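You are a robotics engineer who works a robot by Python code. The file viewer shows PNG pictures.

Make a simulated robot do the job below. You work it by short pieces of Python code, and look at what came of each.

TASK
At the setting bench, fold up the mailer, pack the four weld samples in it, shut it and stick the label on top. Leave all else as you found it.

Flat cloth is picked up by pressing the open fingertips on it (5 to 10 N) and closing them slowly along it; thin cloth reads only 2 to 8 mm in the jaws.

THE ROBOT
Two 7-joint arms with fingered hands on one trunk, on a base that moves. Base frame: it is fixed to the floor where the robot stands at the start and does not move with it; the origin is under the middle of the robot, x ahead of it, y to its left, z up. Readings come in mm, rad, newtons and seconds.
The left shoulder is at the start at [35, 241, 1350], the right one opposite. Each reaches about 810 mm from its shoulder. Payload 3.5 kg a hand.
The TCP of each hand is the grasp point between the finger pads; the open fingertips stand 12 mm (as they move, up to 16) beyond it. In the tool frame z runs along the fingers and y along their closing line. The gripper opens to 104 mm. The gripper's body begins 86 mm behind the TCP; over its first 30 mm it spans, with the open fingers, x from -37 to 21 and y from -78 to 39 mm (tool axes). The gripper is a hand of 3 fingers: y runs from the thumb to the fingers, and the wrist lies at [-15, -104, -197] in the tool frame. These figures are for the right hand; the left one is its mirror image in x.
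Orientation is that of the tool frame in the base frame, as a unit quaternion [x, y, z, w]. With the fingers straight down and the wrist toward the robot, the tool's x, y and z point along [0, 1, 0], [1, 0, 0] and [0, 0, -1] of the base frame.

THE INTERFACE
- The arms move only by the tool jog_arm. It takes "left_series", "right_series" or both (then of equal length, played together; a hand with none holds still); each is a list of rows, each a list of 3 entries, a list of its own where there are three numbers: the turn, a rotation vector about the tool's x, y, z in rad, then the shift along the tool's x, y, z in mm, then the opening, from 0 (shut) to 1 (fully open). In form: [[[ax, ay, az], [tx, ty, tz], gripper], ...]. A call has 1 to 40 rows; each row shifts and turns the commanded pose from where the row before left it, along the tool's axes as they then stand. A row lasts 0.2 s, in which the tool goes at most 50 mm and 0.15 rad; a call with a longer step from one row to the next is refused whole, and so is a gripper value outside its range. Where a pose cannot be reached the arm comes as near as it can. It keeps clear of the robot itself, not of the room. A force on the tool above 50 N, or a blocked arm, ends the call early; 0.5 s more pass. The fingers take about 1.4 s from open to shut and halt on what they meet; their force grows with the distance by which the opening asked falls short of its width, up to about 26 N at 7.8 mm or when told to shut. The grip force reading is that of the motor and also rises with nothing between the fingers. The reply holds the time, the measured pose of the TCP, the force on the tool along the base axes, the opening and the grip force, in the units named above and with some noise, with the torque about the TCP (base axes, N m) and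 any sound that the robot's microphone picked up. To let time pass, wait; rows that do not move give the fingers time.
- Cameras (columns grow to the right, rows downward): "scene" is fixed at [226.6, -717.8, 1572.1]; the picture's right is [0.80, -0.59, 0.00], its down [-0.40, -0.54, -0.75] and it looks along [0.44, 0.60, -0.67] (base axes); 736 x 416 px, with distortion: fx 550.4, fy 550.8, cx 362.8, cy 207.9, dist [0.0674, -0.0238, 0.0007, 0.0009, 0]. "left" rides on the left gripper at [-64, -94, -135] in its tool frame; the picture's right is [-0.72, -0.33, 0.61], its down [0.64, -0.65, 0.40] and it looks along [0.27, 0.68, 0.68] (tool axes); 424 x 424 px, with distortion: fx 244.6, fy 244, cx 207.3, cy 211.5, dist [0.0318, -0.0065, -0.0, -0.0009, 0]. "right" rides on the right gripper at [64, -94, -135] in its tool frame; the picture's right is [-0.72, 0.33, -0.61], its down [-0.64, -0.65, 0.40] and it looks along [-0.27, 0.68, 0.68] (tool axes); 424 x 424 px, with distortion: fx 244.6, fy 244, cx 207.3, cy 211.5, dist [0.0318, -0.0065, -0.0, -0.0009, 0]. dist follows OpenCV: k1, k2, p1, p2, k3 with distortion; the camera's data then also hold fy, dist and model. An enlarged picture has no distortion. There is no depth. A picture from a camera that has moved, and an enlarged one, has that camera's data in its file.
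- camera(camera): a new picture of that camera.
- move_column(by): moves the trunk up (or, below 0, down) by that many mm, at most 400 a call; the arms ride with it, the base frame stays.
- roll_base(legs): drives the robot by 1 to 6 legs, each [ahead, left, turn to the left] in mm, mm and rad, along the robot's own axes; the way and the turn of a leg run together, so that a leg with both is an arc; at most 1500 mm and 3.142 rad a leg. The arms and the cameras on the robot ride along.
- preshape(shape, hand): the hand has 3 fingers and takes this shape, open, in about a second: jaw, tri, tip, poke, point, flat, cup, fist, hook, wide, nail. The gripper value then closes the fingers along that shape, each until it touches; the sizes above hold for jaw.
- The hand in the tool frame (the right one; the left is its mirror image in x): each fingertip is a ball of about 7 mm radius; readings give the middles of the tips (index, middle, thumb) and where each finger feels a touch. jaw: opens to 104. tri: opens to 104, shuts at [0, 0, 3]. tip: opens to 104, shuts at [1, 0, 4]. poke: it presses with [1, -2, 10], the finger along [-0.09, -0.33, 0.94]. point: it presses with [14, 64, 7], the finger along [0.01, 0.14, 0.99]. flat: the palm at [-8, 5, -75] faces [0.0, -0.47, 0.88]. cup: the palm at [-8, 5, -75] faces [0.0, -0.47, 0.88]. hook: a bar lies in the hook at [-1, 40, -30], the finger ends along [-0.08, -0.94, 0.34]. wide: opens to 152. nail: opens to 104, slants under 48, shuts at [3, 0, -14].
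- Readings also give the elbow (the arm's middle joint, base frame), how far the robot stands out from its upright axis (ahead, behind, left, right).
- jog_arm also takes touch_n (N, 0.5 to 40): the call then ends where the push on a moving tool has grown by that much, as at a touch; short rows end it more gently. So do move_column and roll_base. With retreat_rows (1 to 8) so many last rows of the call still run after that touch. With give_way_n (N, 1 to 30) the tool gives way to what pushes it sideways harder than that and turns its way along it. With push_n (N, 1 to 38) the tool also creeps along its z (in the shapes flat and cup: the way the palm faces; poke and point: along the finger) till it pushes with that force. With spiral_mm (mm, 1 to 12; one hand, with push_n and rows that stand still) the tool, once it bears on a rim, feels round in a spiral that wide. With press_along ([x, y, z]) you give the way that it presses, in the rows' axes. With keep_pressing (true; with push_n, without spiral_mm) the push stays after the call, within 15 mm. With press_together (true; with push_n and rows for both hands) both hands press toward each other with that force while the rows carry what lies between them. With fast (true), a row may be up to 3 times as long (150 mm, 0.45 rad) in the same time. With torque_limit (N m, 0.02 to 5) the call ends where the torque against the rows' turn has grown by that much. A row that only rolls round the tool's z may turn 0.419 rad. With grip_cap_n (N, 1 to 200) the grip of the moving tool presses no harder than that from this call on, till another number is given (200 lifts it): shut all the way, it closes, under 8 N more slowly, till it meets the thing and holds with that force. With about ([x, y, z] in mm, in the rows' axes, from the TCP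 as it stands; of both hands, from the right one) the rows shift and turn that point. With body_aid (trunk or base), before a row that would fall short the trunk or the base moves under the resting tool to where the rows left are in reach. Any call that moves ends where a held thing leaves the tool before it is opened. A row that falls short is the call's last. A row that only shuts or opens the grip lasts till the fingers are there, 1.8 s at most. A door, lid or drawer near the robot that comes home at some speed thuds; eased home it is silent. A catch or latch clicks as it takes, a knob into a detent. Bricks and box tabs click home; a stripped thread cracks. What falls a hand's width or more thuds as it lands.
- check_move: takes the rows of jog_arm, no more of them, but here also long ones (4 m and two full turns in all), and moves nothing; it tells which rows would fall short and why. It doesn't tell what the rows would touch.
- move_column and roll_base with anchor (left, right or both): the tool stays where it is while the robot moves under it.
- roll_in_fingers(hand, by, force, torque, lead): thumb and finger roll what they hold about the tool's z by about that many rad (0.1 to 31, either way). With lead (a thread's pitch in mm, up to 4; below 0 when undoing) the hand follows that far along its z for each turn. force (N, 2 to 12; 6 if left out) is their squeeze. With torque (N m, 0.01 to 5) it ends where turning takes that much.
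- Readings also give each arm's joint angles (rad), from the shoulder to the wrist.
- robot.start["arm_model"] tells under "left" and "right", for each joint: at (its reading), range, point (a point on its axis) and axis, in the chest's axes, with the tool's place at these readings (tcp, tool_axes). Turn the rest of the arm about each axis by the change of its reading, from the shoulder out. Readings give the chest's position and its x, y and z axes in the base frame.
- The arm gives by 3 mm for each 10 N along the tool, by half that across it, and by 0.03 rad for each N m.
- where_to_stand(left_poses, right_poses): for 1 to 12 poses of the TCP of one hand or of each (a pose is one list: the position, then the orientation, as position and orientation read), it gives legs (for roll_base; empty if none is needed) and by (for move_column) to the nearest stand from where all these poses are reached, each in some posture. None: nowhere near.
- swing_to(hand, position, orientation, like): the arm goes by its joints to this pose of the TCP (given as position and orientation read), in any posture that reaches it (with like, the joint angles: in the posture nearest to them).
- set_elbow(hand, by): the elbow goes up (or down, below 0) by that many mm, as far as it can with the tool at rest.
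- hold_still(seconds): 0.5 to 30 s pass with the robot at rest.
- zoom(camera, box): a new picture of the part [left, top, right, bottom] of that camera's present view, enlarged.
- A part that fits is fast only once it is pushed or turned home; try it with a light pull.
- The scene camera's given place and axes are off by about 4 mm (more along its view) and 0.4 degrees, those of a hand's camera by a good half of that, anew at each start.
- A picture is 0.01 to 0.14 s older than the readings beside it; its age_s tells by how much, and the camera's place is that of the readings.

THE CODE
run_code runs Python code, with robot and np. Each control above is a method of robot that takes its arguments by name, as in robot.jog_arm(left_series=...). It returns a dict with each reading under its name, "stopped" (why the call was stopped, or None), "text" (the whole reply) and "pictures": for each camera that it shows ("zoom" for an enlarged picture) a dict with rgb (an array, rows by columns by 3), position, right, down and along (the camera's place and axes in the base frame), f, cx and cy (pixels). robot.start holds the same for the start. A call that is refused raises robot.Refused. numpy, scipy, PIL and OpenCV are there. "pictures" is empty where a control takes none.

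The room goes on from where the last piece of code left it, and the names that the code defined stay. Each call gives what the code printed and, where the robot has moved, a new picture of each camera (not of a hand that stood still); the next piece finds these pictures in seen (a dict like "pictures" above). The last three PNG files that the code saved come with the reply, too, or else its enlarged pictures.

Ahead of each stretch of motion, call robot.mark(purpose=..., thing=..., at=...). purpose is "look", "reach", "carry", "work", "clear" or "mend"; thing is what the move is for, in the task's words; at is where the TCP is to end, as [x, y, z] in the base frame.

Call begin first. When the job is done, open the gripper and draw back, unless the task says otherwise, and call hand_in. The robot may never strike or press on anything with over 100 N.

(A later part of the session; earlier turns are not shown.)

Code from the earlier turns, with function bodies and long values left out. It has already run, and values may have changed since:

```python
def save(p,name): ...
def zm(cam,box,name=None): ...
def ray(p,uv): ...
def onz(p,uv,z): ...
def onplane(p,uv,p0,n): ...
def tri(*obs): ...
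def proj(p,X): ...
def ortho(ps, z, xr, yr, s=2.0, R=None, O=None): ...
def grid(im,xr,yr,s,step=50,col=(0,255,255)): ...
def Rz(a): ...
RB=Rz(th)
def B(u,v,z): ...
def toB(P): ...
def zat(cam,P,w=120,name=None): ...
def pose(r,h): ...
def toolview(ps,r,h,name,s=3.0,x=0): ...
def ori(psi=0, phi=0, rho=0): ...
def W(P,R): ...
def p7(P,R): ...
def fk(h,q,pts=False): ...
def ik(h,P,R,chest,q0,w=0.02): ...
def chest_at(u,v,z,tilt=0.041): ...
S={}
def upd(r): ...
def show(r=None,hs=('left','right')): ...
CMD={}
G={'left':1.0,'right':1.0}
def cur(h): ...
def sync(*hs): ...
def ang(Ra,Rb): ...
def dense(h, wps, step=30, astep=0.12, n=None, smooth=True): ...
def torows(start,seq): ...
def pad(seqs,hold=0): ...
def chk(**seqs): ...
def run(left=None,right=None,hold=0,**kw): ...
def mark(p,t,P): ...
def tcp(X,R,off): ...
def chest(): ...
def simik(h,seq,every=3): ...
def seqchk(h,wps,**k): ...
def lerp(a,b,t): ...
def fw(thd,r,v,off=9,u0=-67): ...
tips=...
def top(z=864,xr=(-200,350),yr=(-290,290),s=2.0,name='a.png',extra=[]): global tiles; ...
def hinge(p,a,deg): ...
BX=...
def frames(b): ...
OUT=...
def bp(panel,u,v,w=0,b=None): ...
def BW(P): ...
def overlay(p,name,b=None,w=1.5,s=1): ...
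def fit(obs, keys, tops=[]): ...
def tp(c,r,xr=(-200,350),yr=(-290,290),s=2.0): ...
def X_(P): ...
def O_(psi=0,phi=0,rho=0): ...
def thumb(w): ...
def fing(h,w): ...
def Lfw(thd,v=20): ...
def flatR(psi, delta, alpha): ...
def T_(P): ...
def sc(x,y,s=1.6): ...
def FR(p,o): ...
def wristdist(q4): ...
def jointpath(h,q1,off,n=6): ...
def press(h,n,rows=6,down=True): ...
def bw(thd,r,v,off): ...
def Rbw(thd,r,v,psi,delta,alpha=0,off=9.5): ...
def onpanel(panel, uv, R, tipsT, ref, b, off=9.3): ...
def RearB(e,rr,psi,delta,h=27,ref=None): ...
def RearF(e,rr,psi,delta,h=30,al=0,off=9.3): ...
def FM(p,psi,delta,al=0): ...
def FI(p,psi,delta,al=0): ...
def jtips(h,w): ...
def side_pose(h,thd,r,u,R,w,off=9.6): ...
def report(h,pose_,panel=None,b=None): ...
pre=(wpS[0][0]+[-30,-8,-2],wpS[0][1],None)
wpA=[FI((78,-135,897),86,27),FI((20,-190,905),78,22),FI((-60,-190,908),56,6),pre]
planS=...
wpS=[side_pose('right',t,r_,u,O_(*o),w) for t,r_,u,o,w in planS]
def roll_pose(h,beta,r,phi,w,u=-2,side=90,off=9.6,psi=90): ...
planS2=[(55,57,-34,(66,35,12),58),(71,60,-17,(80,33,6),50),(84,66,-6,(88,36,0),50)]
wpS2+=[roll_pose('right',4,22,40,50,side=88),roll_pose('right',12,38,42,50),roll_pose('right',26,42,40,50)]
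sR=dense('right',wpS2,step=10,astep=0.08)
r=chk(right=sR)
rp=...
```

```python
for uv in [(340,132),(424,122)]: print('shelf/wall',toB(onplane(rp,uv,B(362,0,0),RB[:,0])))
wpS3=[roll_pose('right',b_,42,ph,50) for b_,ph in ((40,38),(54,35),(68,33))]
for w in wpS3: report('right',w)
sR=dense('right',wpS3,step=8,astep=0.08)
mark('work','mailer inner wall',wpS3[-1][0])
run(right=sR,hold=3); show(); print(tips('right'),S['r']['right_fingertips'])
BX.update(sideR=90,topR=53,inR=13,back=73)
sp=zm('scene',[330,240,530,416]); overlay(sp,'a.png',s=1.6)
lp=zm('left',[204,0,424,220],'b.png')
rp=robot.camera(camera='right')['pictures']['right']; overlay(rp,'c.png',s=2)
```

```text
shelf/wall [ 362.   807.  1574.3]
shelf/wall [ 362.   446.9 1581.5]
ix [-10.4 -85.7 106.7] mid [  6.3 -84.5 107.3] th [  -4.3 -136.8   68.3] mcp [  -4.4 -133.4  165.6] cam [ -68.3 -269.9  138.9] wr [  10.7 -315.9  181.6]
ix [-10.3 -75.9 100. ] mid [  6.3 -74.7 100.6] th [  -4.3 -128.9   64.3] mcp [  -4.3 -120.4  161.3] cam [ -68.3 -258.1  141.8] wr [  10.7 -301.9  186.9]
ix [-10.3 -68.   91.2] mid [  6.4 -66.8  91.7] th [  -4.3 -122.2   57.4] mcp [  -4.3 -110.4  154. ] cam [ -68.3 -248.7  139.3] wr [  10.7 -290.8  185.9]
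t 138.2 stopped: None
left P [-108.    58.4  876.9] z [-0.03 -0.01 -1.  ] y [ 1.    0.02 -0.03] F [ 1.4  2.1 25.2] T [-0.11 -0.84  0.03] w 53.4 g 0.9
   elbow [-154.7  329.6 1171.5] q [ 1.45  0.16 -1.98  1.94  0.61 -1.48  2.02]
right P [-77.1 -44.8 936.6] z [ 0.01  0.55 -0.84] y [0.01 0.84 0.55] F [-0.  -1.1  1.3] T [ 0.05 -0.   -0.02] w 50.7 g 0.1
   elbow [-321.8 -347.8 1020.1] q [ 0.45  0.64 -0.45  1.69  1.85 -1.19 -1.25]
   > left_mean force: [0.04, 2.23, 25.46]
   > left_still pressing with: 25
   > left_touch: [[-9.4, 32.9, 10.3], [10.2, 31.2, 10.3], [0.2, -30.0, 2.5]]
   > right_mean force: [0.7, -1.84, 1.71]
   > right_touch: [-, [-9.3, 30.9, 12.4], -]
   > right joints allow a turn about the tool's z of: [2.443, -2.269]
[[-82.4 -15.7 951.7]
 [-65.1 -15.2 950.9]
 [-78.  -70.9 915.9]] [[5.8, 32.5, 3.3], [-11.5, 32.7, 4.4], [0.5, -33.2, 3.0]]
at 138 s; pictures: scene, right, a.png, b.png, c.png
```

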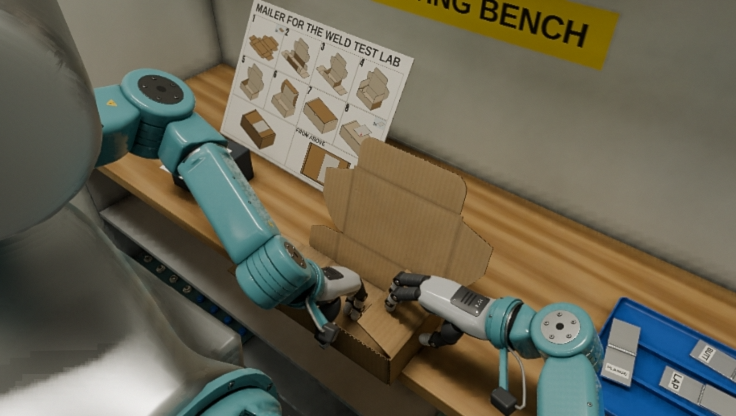

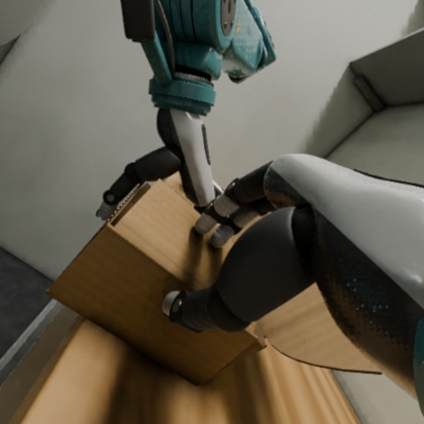

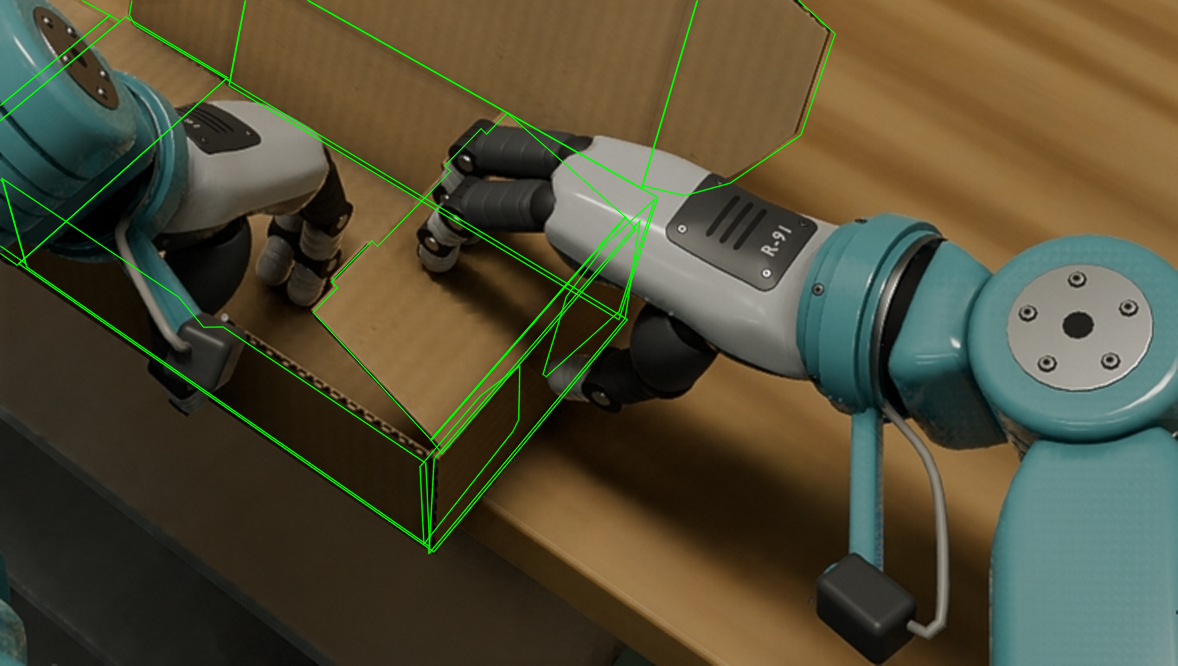

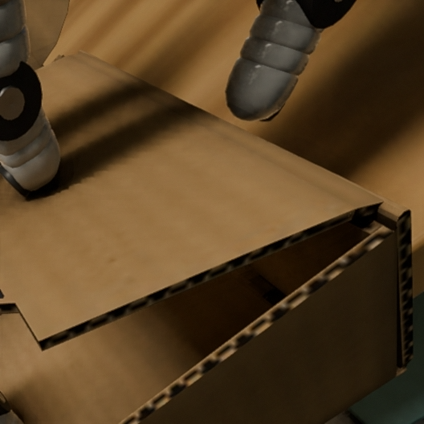

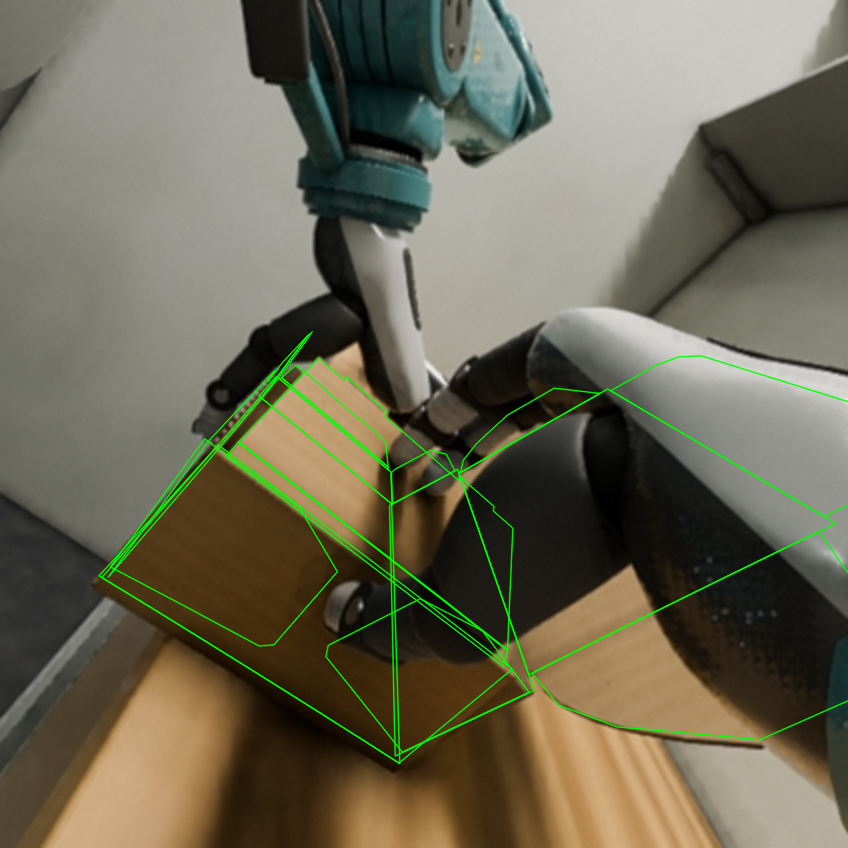

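```python
print(BX)
show()
```

```text
{'u': -71.02664387842331, 'v': 51.69873396092026, 'z': 861.4, 'yaw': -0.9372922637706494, 'pitch': 0, 'roll': 0, 'front': 85, 'back': 73, 'lid': 2.0246532302512543, 'tuck': 0, 'wingL': 0, 'wingR': -0.8195838196219614, 'earFL': 0, 'earFR': 90, 'earBL': 0.5805374560308916, 'earBR': 90, 'sideL': 0, 'sideR': 90, 'topL': 0, 'topR': 53, 'inL': 0, 'inR': 13}
t 138.2 stopped: None
left P [-108.    58.4  876.9] z [-0.03 -0.01 -1.  ] y [ 1.    0.02 -0.03] F [ 1.4  2.1 25.2] T [-0.11 -0.84  0.03] w 53.4 g 0.9
   elbow [-154.7  329.6 1171.5] q [ 1.45  0.16 -1.98  1.94  0.61 -1.48  2.02]
right P [-77.1 -44.8 936.6] z [ 0.01  0.55 -0.84] y [0.01 0.84 0.55] F [-0.  -1.1  1.3] T [ 0.05 -0.   -0.02] w 50.7 g 0.1
   elbow [-321.8 -347.8 1020.1] q [ 0.45  0.64 -0.45  1.69  1.85 -1.19 -1.25]
   > left_mean force: [0.04, 2.23, 25.46]
   > left_still pressing with: 25
   > left_touch: [[-9.4, 32.9, 10.3], [10.2, 31.2, 10.3], [0.2, -30.0, 2.5]]
   > right_mean force: [0.7, -1.84, 1.71]
   > right_touch: [-, [-9.3, 30.9, 12.4], -]
   > right joints allow a turn about the tool's z of: [2.443, -2.269]
at 138 s; pictures: none, as the robot has not moved
```

```python
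print(OUT)
ps=robot.camera(camera='scene')['pictures']['scene']; pl=robot.camera(camera='left')['pictures']['left']; pr=robot.camera(camera='right')['pictures']['right']
overlay(ps,'s.png',s=2); overlay(pl,'l.png',s=2); overlay(pr,'r.png',s=2)
```

```text
{'floor': [(-67, -108), (-67, 108), (67, 108), (67, -108)], 'front': [(-67, -105), (-67, 105), (-129.5, 105), (-129.5, 11), (-119, 0), (-129.5, -11), (-129.5, -105)], 'back': [(67, -105), (67, 105), (130, 105), (130, -105)], 'lid': [(130, -97.5), (130, 97.5), (259.5, 97.5), (259.5, -97.5)], 'tuck': [(259.5, -92.5), (259.5, 92.5), (296, 92.5), (310, 86), (317, 71), (317, -71), (310, -86), (296, -92.5)], 'wingL': [(131.5, 97.5), (137, 115), (153, 131), (188, 151), (234, 151), (253, 97.5)], 'earBL': [(69.5, 105), (69.5, 163), (73, 167), (112, 167), (125, 142), (127.5, 105)], 'earFL': [(-69.5, 105), (-69.5, 163), (-73, 167), (-112, 167), (-125, 142), (-127.5, 105)], 'sideL': [(-68, 108), (-68, 171), (68, 171), (68, 108)], 'topL': [(-64, 171), (-64, 177.5), (64, 177.5), (64, 171)], 'inL': [(-64, 177.5), (-61, 238.5), (-47, 238.5), (-47, 241.5), (-23, 241.5), (-23, 238.5), (23, 238.5), (23, 241.5), (47, 241.5), (47, 238.5), (61, 238.5), (64, 177.5)], 'wingR': [(131.5, -97.5), (137, -115), (153, -131), (188, -151), (234, -151), (253, -97.5)], 'earBR': [(69.5, -105), (69.5, -163), (73, -167), (112, -167), (125, -142), (127.5, -105)], 'earFR': [(-69.5, -105), (-69.5, -163), (-73, -167), (-112, -167), (-125, -142), (-127.5, -105)], 'sideR': [(-68, -108), (-68, -171), (68, -171), (68, -108)], 'topR': [(-64, -171), (-64, -177.5), (64, -177.5), (64, -171)], 'inR': [(-64, -177.5), (-61, -238.5), (-47, -238.5), (-47, -241.5), (-23, -241.5), (-23, -238.5), (23, -238.5), (23, -241.5), (47, -241.5), (47, -238.5), (61, -238.5), (64, -177.5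)]}
at 138 s; pictures: s.png, l.png, r.png
```

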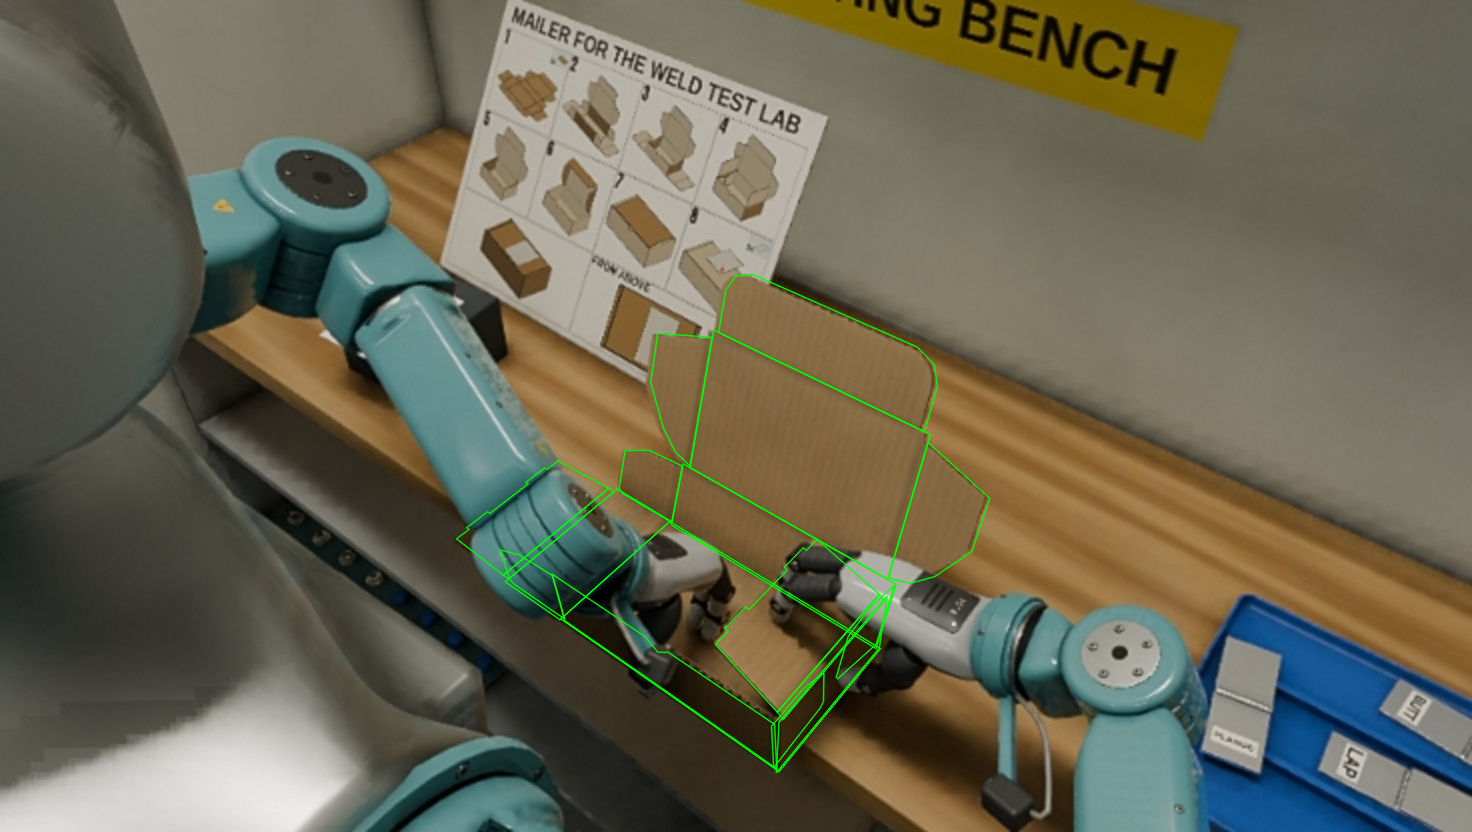

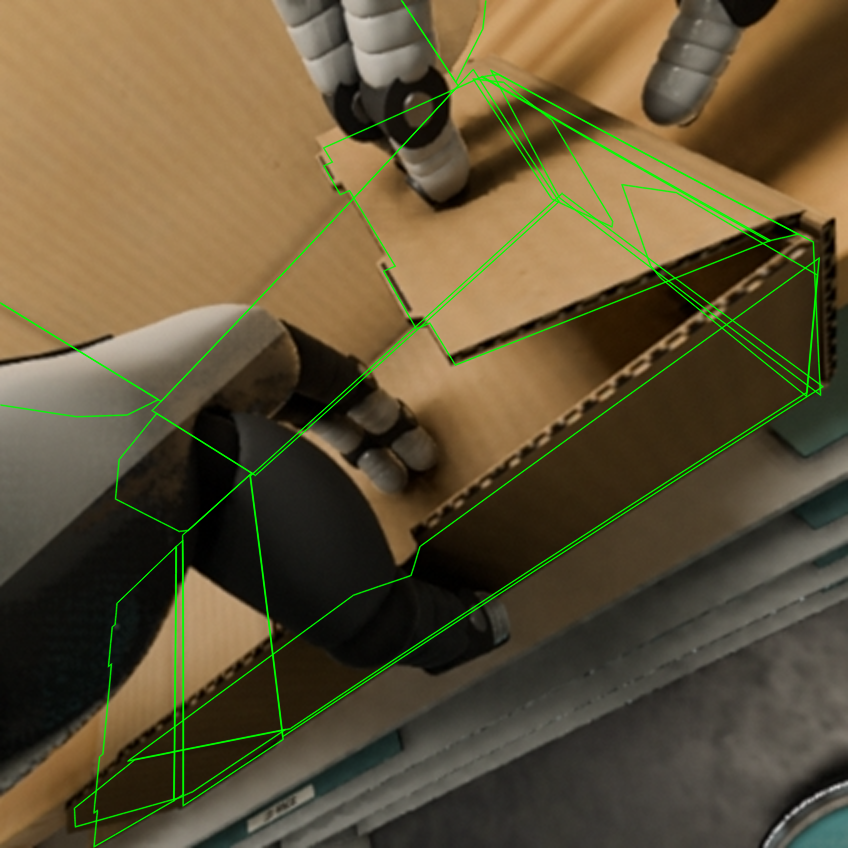

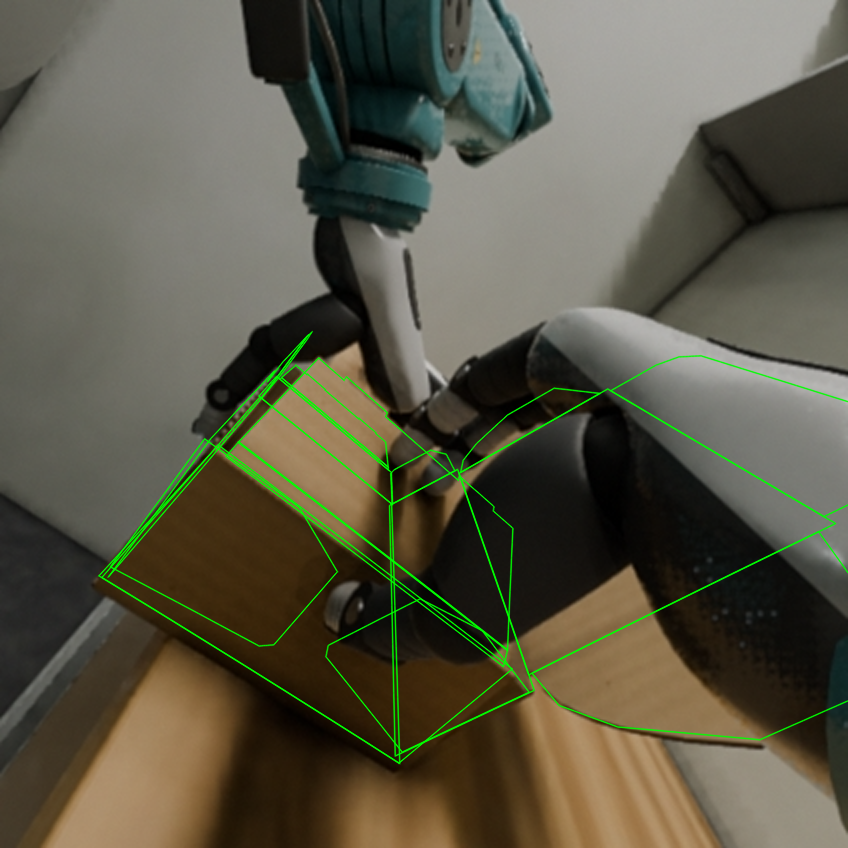

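```python
z1=zat('scene',BW(bp('floor',30,-100,55))[0],w=130,name='z1.png')
z2=zat('left',BW(bp('floor',-50,-95,55))[0],w=130,name='z2.png')
z3=zat('right',BW(bp('floor',60,-105,45))[0],w=130,name='z3.png')
for be,r,ph,w in [(68,42,33,50),(85,42,28,52),(100,43,22,54),(120,44,15,52),(140,44,8,42),(160,44,3,28),(178,44,0,12)]:
    p=roll_pose('right',be,r,ph,w); print(be,p[0]); report('right',p)
```

```text
68 [-77.  -44.5 938.7]
ix [-10.3 -68.   91.2] mid [  6.4 -66.8  91.7] th [  -4.3 -122.2   57.4] mcp [  -4.3 -110.4  154. ] cam [ -68.3 -248.7  139.3] wr [  10.7 -290.8  185.9]
85 [-76.9 -40.1 928.2]
ix [-10.3 -61.6  78.6] mid [  6.4 -60.4  79. ] th [  -4.3 -120.4   48.7] mcp [ -4.3 -99.2 144.5] cam [ -68.3 -238.3  141.9] wr [  10.7 -276.2  191.9]
100 [-76.9 -38.7 918.7]
ix [-10.4 -58.2  66.2] mid [  6.3 -56.9  66.5] th [  -4.4 -121.6   41.9] mcp [ -4.4 -89.6 135.3] cam [ -68.3 -228.2  147.2] wr [  10.7 -260.7  201. ]
120 [-76.9 -39.5 906.3]
ix [-10.4 -59.1  49.6] mid [  6.3 -57.7  49.7] th [  -4.3 -123.    33.7] mcp [ -4.3 -80.9 122.2] cam [ -68.3 -217.   151. ] wr [  10.7 -242.7  208.3]
140 [-76.9 -41.9 897.2]
ix [-10.4 -66.1  35.8] mid [  6.3 -64.8  35.8] th [  -4.3 -121.7   29.2] mcp [ -4.3 -74.  111.2] cam [ -68.3 -205.6  156.4] wr [  10.7 -224.1  216.4]
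160 [-77.  -46.2 889.3]
ix [-10.4 -77.5  25.2] mid [  6.3 -76.2  25.1] th [  -4.4 -119.4   24.2] mcp [ -4.4 -71.8 101.4] cam [ -68.3 -198.9  157.8] wr [  10.7 -212.2  219.2]
178 [-77.1 -50.9 884.7]
ix [-10.3 -90.4  19.5] mid [  6.3 -89.1  19.3] th [  -4.3 -116.3   20.7] mcp [ -4.4 -72.7  95.3] cam [ -68.3 -196.7  158.3] wr [  10.7 -206.7  220.3]
at 138 s; pictures: z1.png, z2.png, z3.png
```

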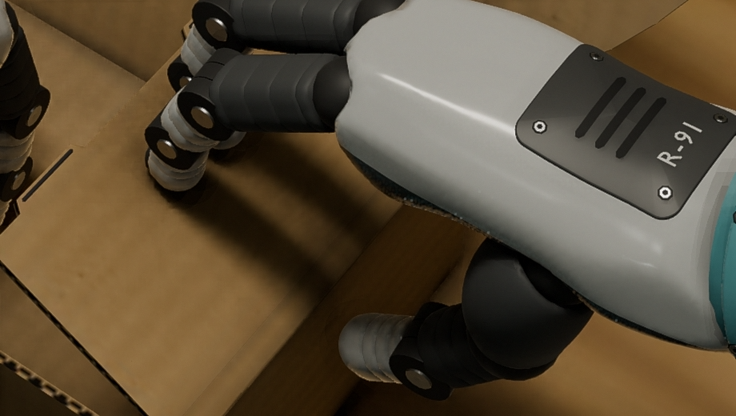

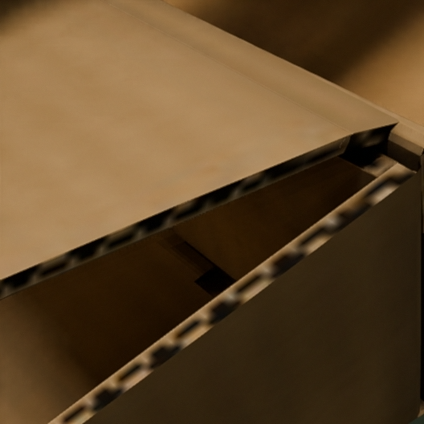

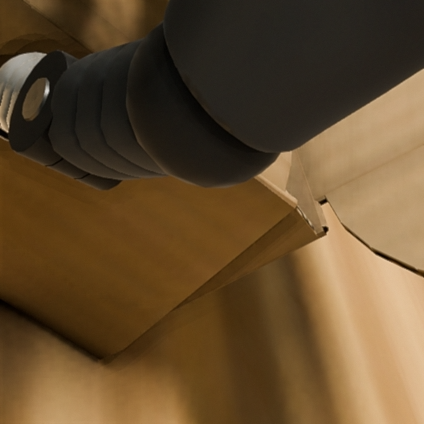

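```python
sync('right')
wps=[roll_pose('right',85,42,28,51),roll_pose('right',102,43,22,52)]
mark('work','mailer right side wall',wps[-1][0])
seq=dense('right',wps,step=6,astep=0.05)
r=run(right=seq,hold=2,touch_n=14); show()
```

```text
t 139.9 stopped: None
left P [-108.    58.4  876.9] z [-0.03 -0.01 -1.  ] y [ 1.    0.02 -0.03] F [ 1.3  1.4 25.1] T [-0.09 -0.82  0.03] w 53.4 g 0.1
   elbow [-154.7  329.6 1171.5] q [ 1.45  0.16 -1.98  1.94  0.61 -1.48  2.02]
right P [-77.3 -37.6 919.7] z [ 0.01  0.38 -0.93] y [0.02 0.93 0.38] F [-0.5  0.1  3.6] T [ 0.13 -0.04  0.03] w 52.7 g 0.1
   elbow [-309.3 -347.9 1030.3] q [ 0.53  0.65 -0.57  1.75  1.65 -1.18 -1.07]
   > left_mean force: [0.46, 1.7, 24.79]
   > left_still pressing with: 25
   > left_touch: [[-9.1, 32.6, 10.5], [9.5, 30.8, 10.6], [-0.2, -30.1, 3.6]]
   > right_mean force: [0.16, -0.83, 3.53]
   > right_touch: [-, [-10.5, 33.4, 12.7], -]
   > right joints allow a turn about the tool's z of: [2.443, -2.618]
at 140 s; pictures: scene, right
```

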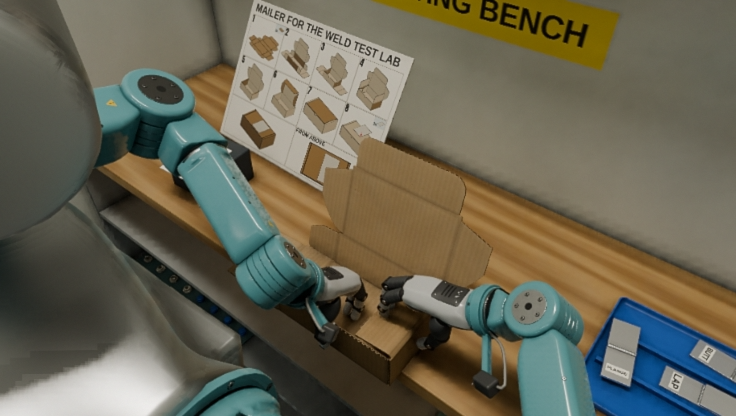

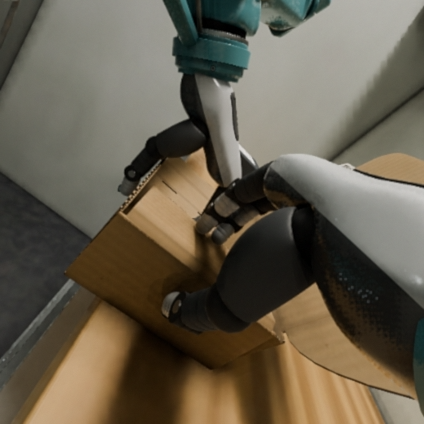

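```python
BX.update(topR=55,inR=45)
ps=robot.camera(camera='scene')['pictures']['scene']; pl=robot.camera(camera='left')['pictures']['left']; pr=robot.camera(camera='right')['pictures']['right']
overlay(ps,'s.png',s=2); overlay(pl,'l.png',s=2)
z1=zat('scene',BW(bp('floor',20,-80,55))[0],w=160,name='z1.png')
```

```text
at 140 s; pictures: s.png, l.png, z1.png
```

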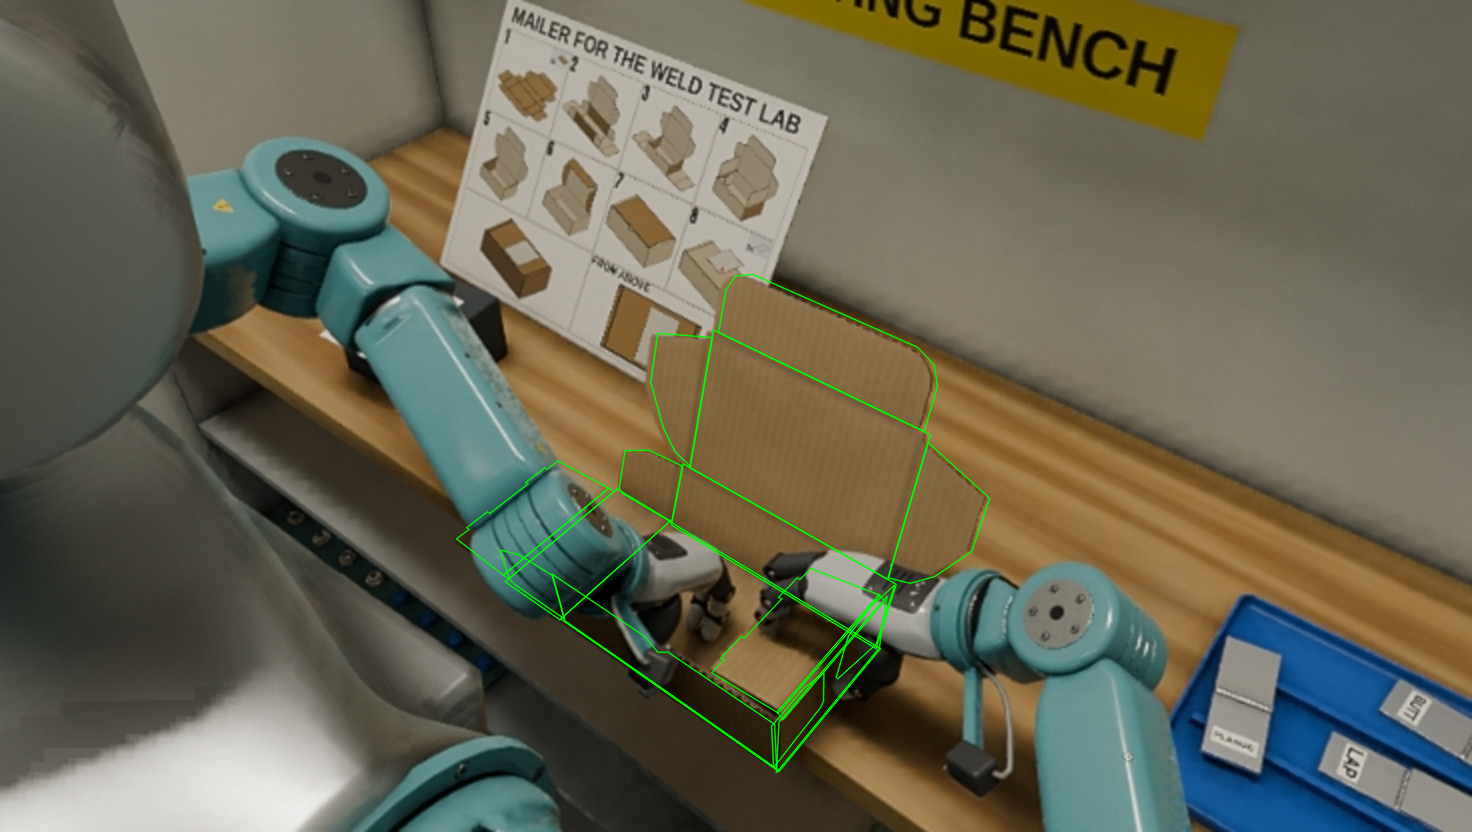

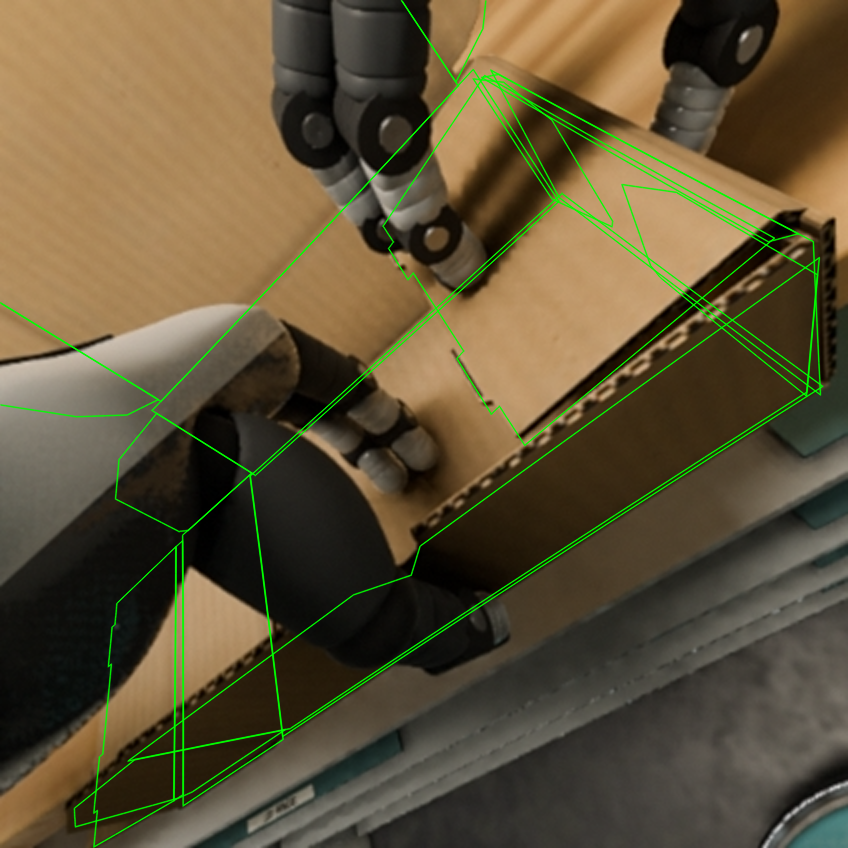

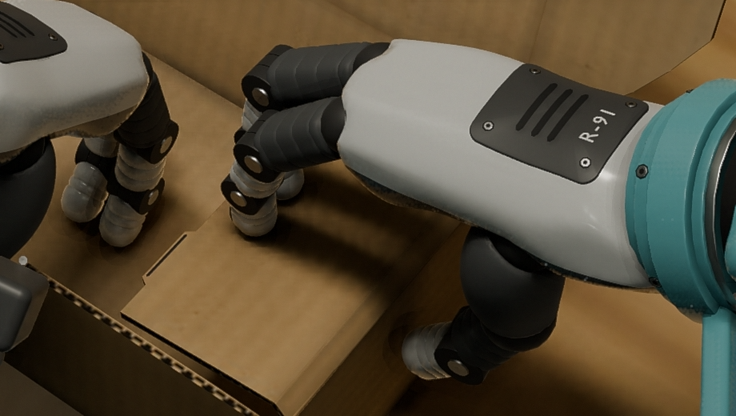

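```python
wps=[roll_pose('right',120,43,15,50),roll_pose('right',142,43,8,38)]
mark('work','mailer right side wall',wps[-1][0])
seq=dense('right',wps,step=6,astep=0.05)
r=run(right=seq,hold=2,touch_n=14); show()
BX.update(topR=65,inR=77)
ps=robot.camera(camera='scene')['pictures']['scene']; pl=robot.camera(camera='left')['pictures']['left']
overlay(ps,'s.png',s=2); overlay(pl,'l.png',s=2)
```

```text
STOPPED stopped in row 6 (right hand): the force on the tool changed by as much as was asked; the commanded pose now lies on the row's line, as far along as the tool got
t 141.7 stopped: stopped in row 6 (right hand): the force on the tool changed by as much as was asked; the commanded pose now lies on the row's line, as far along as the tool got
left P [-108.1   58.4  876.9] z [-0.03 -0.01 -1.  ] y [ 1.    0.02 -0.03] F [ 0.6  1.  24.5] T [-0.06 -0.85  0.07] w 53.4 g 0.7
   elbow [-154.7  329.6 1171.5] q [ 1.45  0.16 -1.98  1.94  0.61 -1.48  2.02]
right P [-76.7 -38.6 908.7] z [ 0.01  0.19 -0.98] y [0.02 0.98 0.19] F [-0.5  1.1  3.2] T [ 0.07 -0.03 -0.02] w 46.1 g 4.4
   elbow [-287.8 -342.7 1042.3] q [ 0.62  0.65 -0.67  1.79  1.46 -1.22 -0.9 ]
   > left_still pressing with: 25
   > left_touch: [[-9.2, 33.7, 11.8], [11.0, 30.8, 10.5], [-0.8, -29.2, 3.2]]
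   > right_touch: [[6.5, 27.2, 8.0], [-10.8, 31.6, 11.2], [-0.6, -21.4, 3.7]]
   > right joints allow a turn about the tool's z of: [2.269, -2.618]
   > stopped in row 6 (right hand): the force on the tool changed by as much as was asked; the commanded pose now lies on the row's line, as far along as the tool got
at 142 s; pictures: scene, right, s.png, l.png
```

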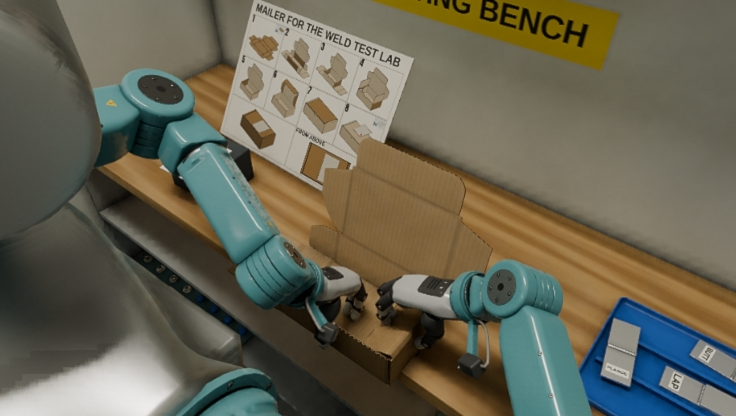

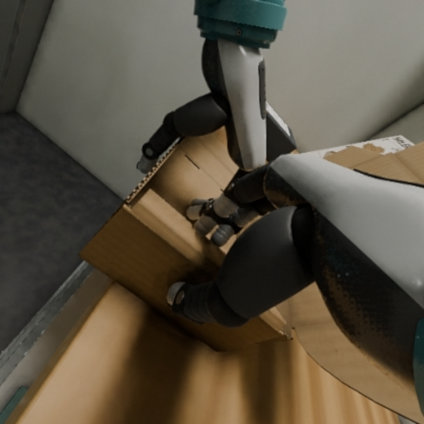

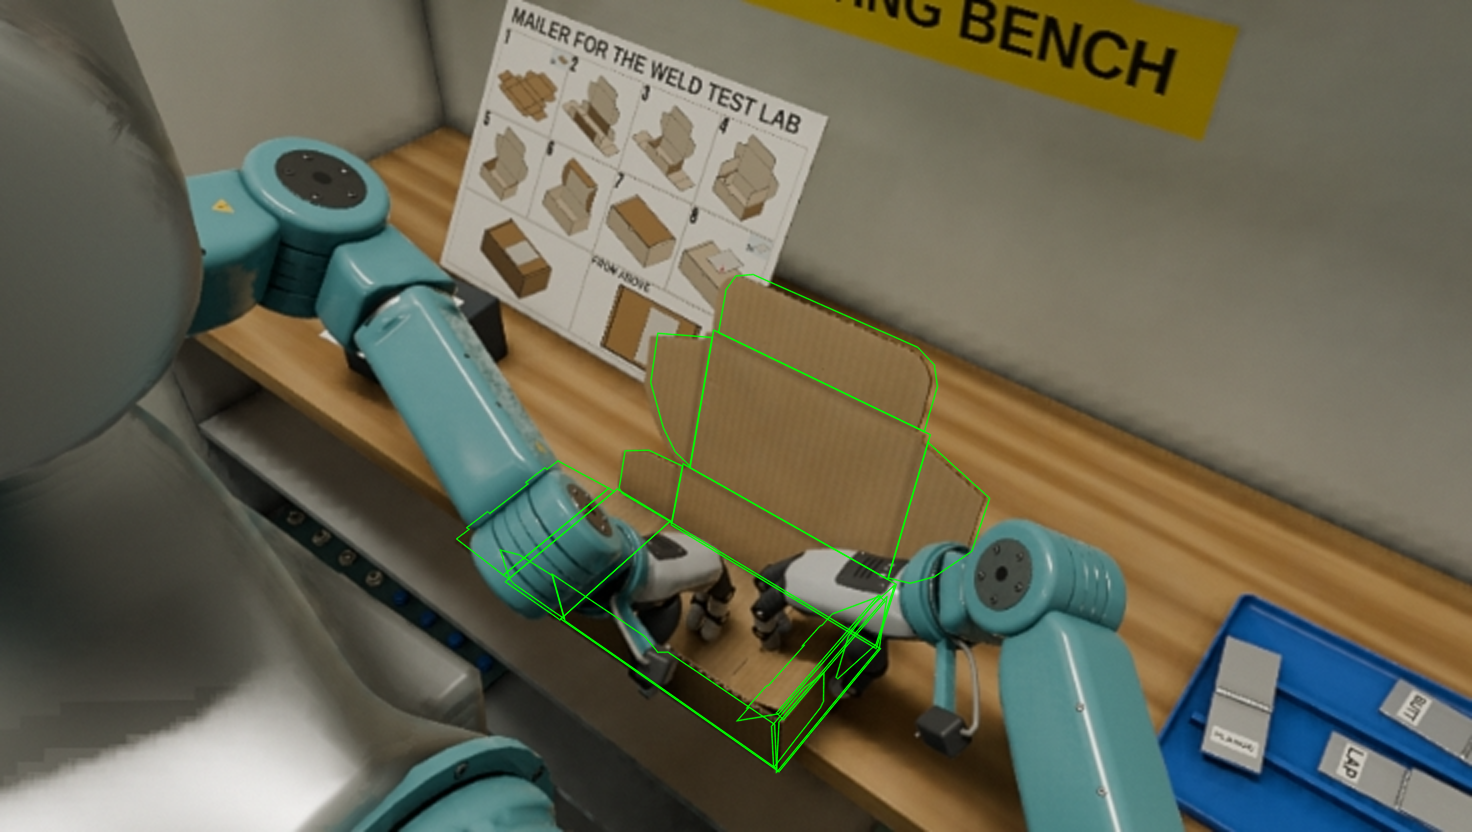

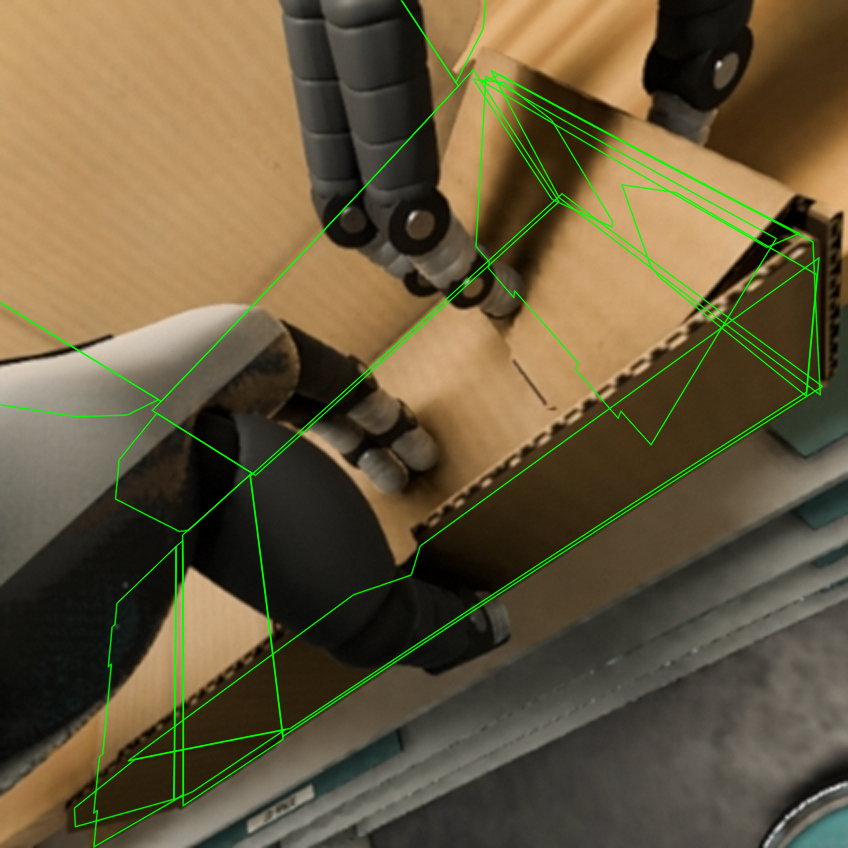

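```python
z1=zm('left',[330,60,424,154],'z1.png')
z2=zm('left',[190,0,290,100],'z2.png')
z3=zm('right',[70,150,330,410],'z3.png')
report('right',(*cur('right'),46))
```

```text
ix [-10.1 -60.9  49.1] mid [  6.6 -59.6  49.3] th [  -4.2 -119.9   38.9] mcp [ -4.9 -74.7 123.7] cam [ -69.7 -208.3  161.2] wr [   8.7 -230.3  220.9]
at 142 s; pictures: z1.png, z2.png, z3.png
```

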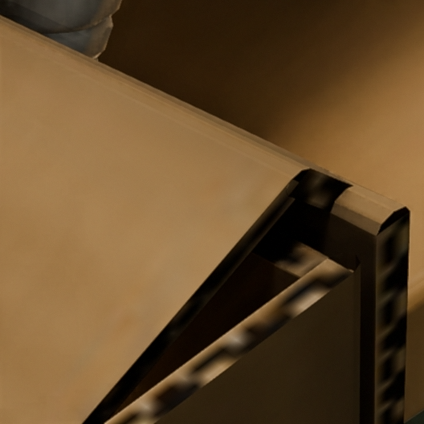

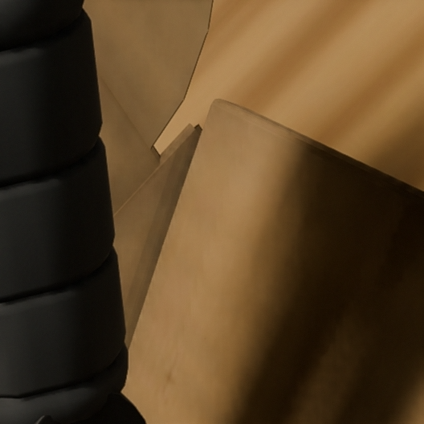

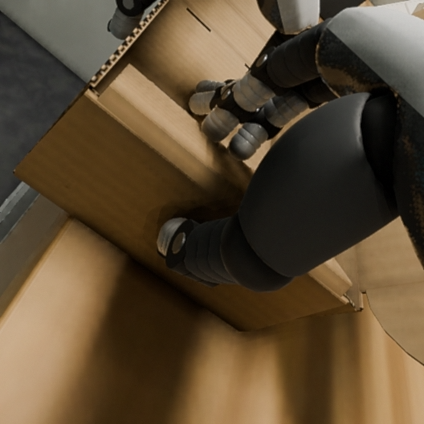

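```python
def edge(back,lid,tuck=0,v=-15):
    b=dict(BX); b.update(back=back,lid=lid,tuck=tuck); return bp('tuck',317,v,0,b)
E=edge(73,2); print(E, edge(88,2), edge(88,12), bp('floor',0,0))
Rh=O_(-22,28,0); w=70
off=fing('left',w)
P0,R0_=cur('left')
wpsL=[(P0+[0,0,14],R0_,54),(P0+[0,0,50],R0_,68),(P0+[0,0,100],O_(-2,2,0),70),(tcp(E+[-45,15,-5],O_(-15,20,0),off),O_(-15,20,0),70),(tcp(E+[-5,3,26],Rh,off),Rh,70),(tcp(E+[20,0,20],Rh,off),Rh,70),(tcp(E+[20,0,-14],Rh,off),Rh,70),(tcp(edge(88,12)+[14,0,-18],Rh,off),Rh,70)]
sync('left')
s=seqchk('left',wpsL); simik('left',s,2)
for p in wpsL: report('left',p)
```

```text
[  62.5   34.5 1102.3] [  -2.1   35.6 1111.4] [ -34.6   36.1 1108.5] [-71.   51.7 861.4]
16 every row is in reach
0 [-108.1   58.4  905.2] [ 1.5   0.17 -1.93  2.    0.68 -1.52  2.  ] elb [-152.3  334.9 1189.5] wr [-206.    73.2 1105.8] 0.0 0.0
2 [-108.1   58.4  962.5] [ 1.61  0.2  -1.85  2.11  0.75 -1.59  1.96] elb [-148.2  340.9 1224.4] wr [-214.7   77.2 1158.3] 0.0 0.0
4 [ -96.2   58.4 1013.6] [ 1.72  0.24 -1.81  2.2   0.73 -1.59  1.91] elb [-149.2  353.2 1256.4] wr [-222.1   89.9 1195.7] 0.0 0.0
6 [ -55.5   58.4 1059.3] [ 1.8   0.32 -1.78  2.19  0.67 -1.48  1.78] elb [-155.8  376.  1282.4] wr [-199.7  105.9 1223.5] 0.0 0.0
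8 [ -10.5   57.  1096.8] [ 1.85  0.4  -1.78  2.13  0.57 -1.3   1.66] elb [-164.3  399.2 1294.9] wr [-169.   124.9 1239.3] 0.0 0.0
10 [  44.1   47.6 1107.6] [ 1.83  0.41 -1.8   1.97  0.46 -1.07  1.57] elb [-164.9  404.2 1287.8] wr [-120.2  133.5 1232.8] 0.0 0.0
12 [  41.6   47.5 1072.1] [ 1.75  0.4  -1.83  1.96  0.35 -1.08  1.62] elb [-161.9  402.2 1264.5] wr [-122.7  133.4 1197.3] 0.0 0.0
14 [ -12.5   48.4 1072.9] [ 1.75  0.42 -1.83  2.16  0.32 -1.25  1.69] elb [-163.2  405.9 1264. ] wr [-176.8  134.2 1198.1] 0.0 0.0
15 [ -57.6   49.1 1074.3] [ 1.74  0.4  -1.83  2.32  0.31 -1.42  1.74] elb [-161.3  400.7 1262.8] wr [-221.9  134.9 1199.5] 0.0 0.0
ix [-3.8  1.3 24.6] mid [-3.2 18.1 24.2] th [-71.8   4.7  28.1] mcp [ -4.8   8.1 100.4] cam [-123.9  -59.9  168.3] wr [-134.9   19.3  229.8]
ix [ 3.2  1.6 60.4] mid [ 3.8 18.3 60. ] th [-78.8   4.4  64.3] mcp [ -4.8   8.1 136.4] cam [-123.9  -59.9  204.3] wr [-134.9   19.3  265.8]
ix [  4.   -1.4 113.1] mid [  5.9  15.3 113. ] th [-79.6   7.6 111.4] mcp [ -9.7   5.1 188.5] cam [-138.   -54.4  247.1] wr [-147.4   24.9  308.8]
ix [ 85.5  -8.7 235.8] mid [ 91.    7.1 236.1] th [ 10.5  17.6 208.3] mcp [ 51.7   6.6 303.2] cam [-98.2 -19.5 320. ] wr [-107.3   64.7  374.8]
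ix [124.7 -19.6 266.7] mid [132.1  -4.6 267.2] th [ 57.8  13.9 228.4] mcp [ 84.7   3.  328.3] cam [-68.2  -4.2 325.8] wr [-73.8  83.2 375.8]
ix [149.8 -22.2 260.7] mid [157.2  -7.2 261.2] th [ 82.8  11.3 222.4] mcp [109.8   0.4 322.3] cam [-43.1  -6.8 319.8] wr [-48.7  80.6 369.8]
ix [149.8 -22.2 226.7] mid [157.2  -7.2 227.2] th [ 82.8  11.3 188.4] mcp [109.8   0.4 288.3] cam [-43.1  -6.8 285.8] wr [-48.7  80.6 335.8]
ix [ 46.7 -22.3 229. ] mid [ 54.1  -7.3 229.4] th [-20.3  11.2 190.6] mcp [  6.7   0.3 290.6] cam [-146.2   -6.9  288. ] wr [-151.8   80.5  338. ]
at 142 s; pictures: scene
```

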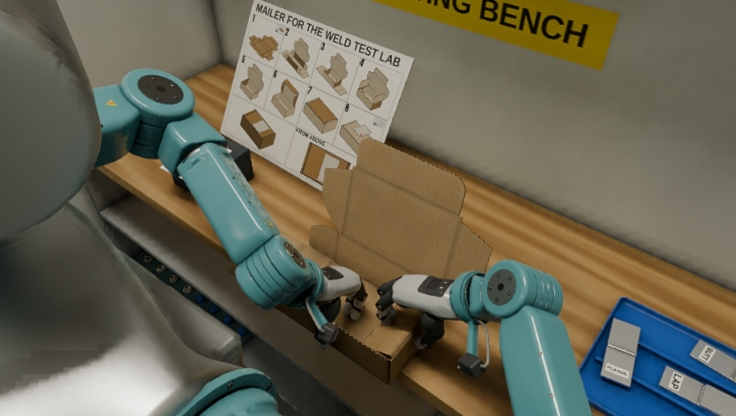

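```python
wpsL=[(P0+[0,0,18],R0_,54),(P0+[0,0,55],R0_,68),(P0+[0,0,110],O_(-2,2,0),70),(tcp(E+[-50,15,8],O_(-15,20,0),off),O_(-15,20,0),70),(tcp(E+[-8,3,36],Rh,off),Rh,70),(tcp(E+[18,0,32],Rh,off),Rh,70)]
mark('reach','mailer lid',wpsL[-1][0])
r=run(left=dense('left',wpsL,step=26)); show(); print(CMD['left'][0]-cur('left')[0])
overlay(robot.camera(camera='scene')['pictures']['scene'],'s.png',s=2)
```

```text
t 144.9 stopped: None
left P [  45.6   47.2 1098.7] z [ 0.39 -0.18 -0.9 ] y [ 0.83 -0.35  0.43] F [ 0.1  0.1 -0.2] T [ 0.   -0.02 -0.02] w 71.7 g 0.1
   elbow [-161.   403.3 1280.4] q [ 1.81  0.41 -1.78  1.95  0.52 -1.06  1.53]
right P [-76.  -40.7 908.5] z [ 0.01  0.19 -0.98] y [0.02 0.98 0.19] F [0.8 0.4 2.6] T [ 0.07 -0.02 -0.04] w 44.9 g 4.9
   elbow [-288.9 -343.9 1041.2] q [ 0.62  0.65 -0.67  1.8   1.46 -1.23 -0.89]
   > right_touch: [[6.7, 24.7, 7.0], [-12.1, 30.2, 10.9], [-0.2, -21.1, 3.9]]
   > left joints allow a turn about the tool's z of: [1.047, -2.094]
[-2.1  0.3 19.4]
at 145 s; pictures: scene, left, s.png
```

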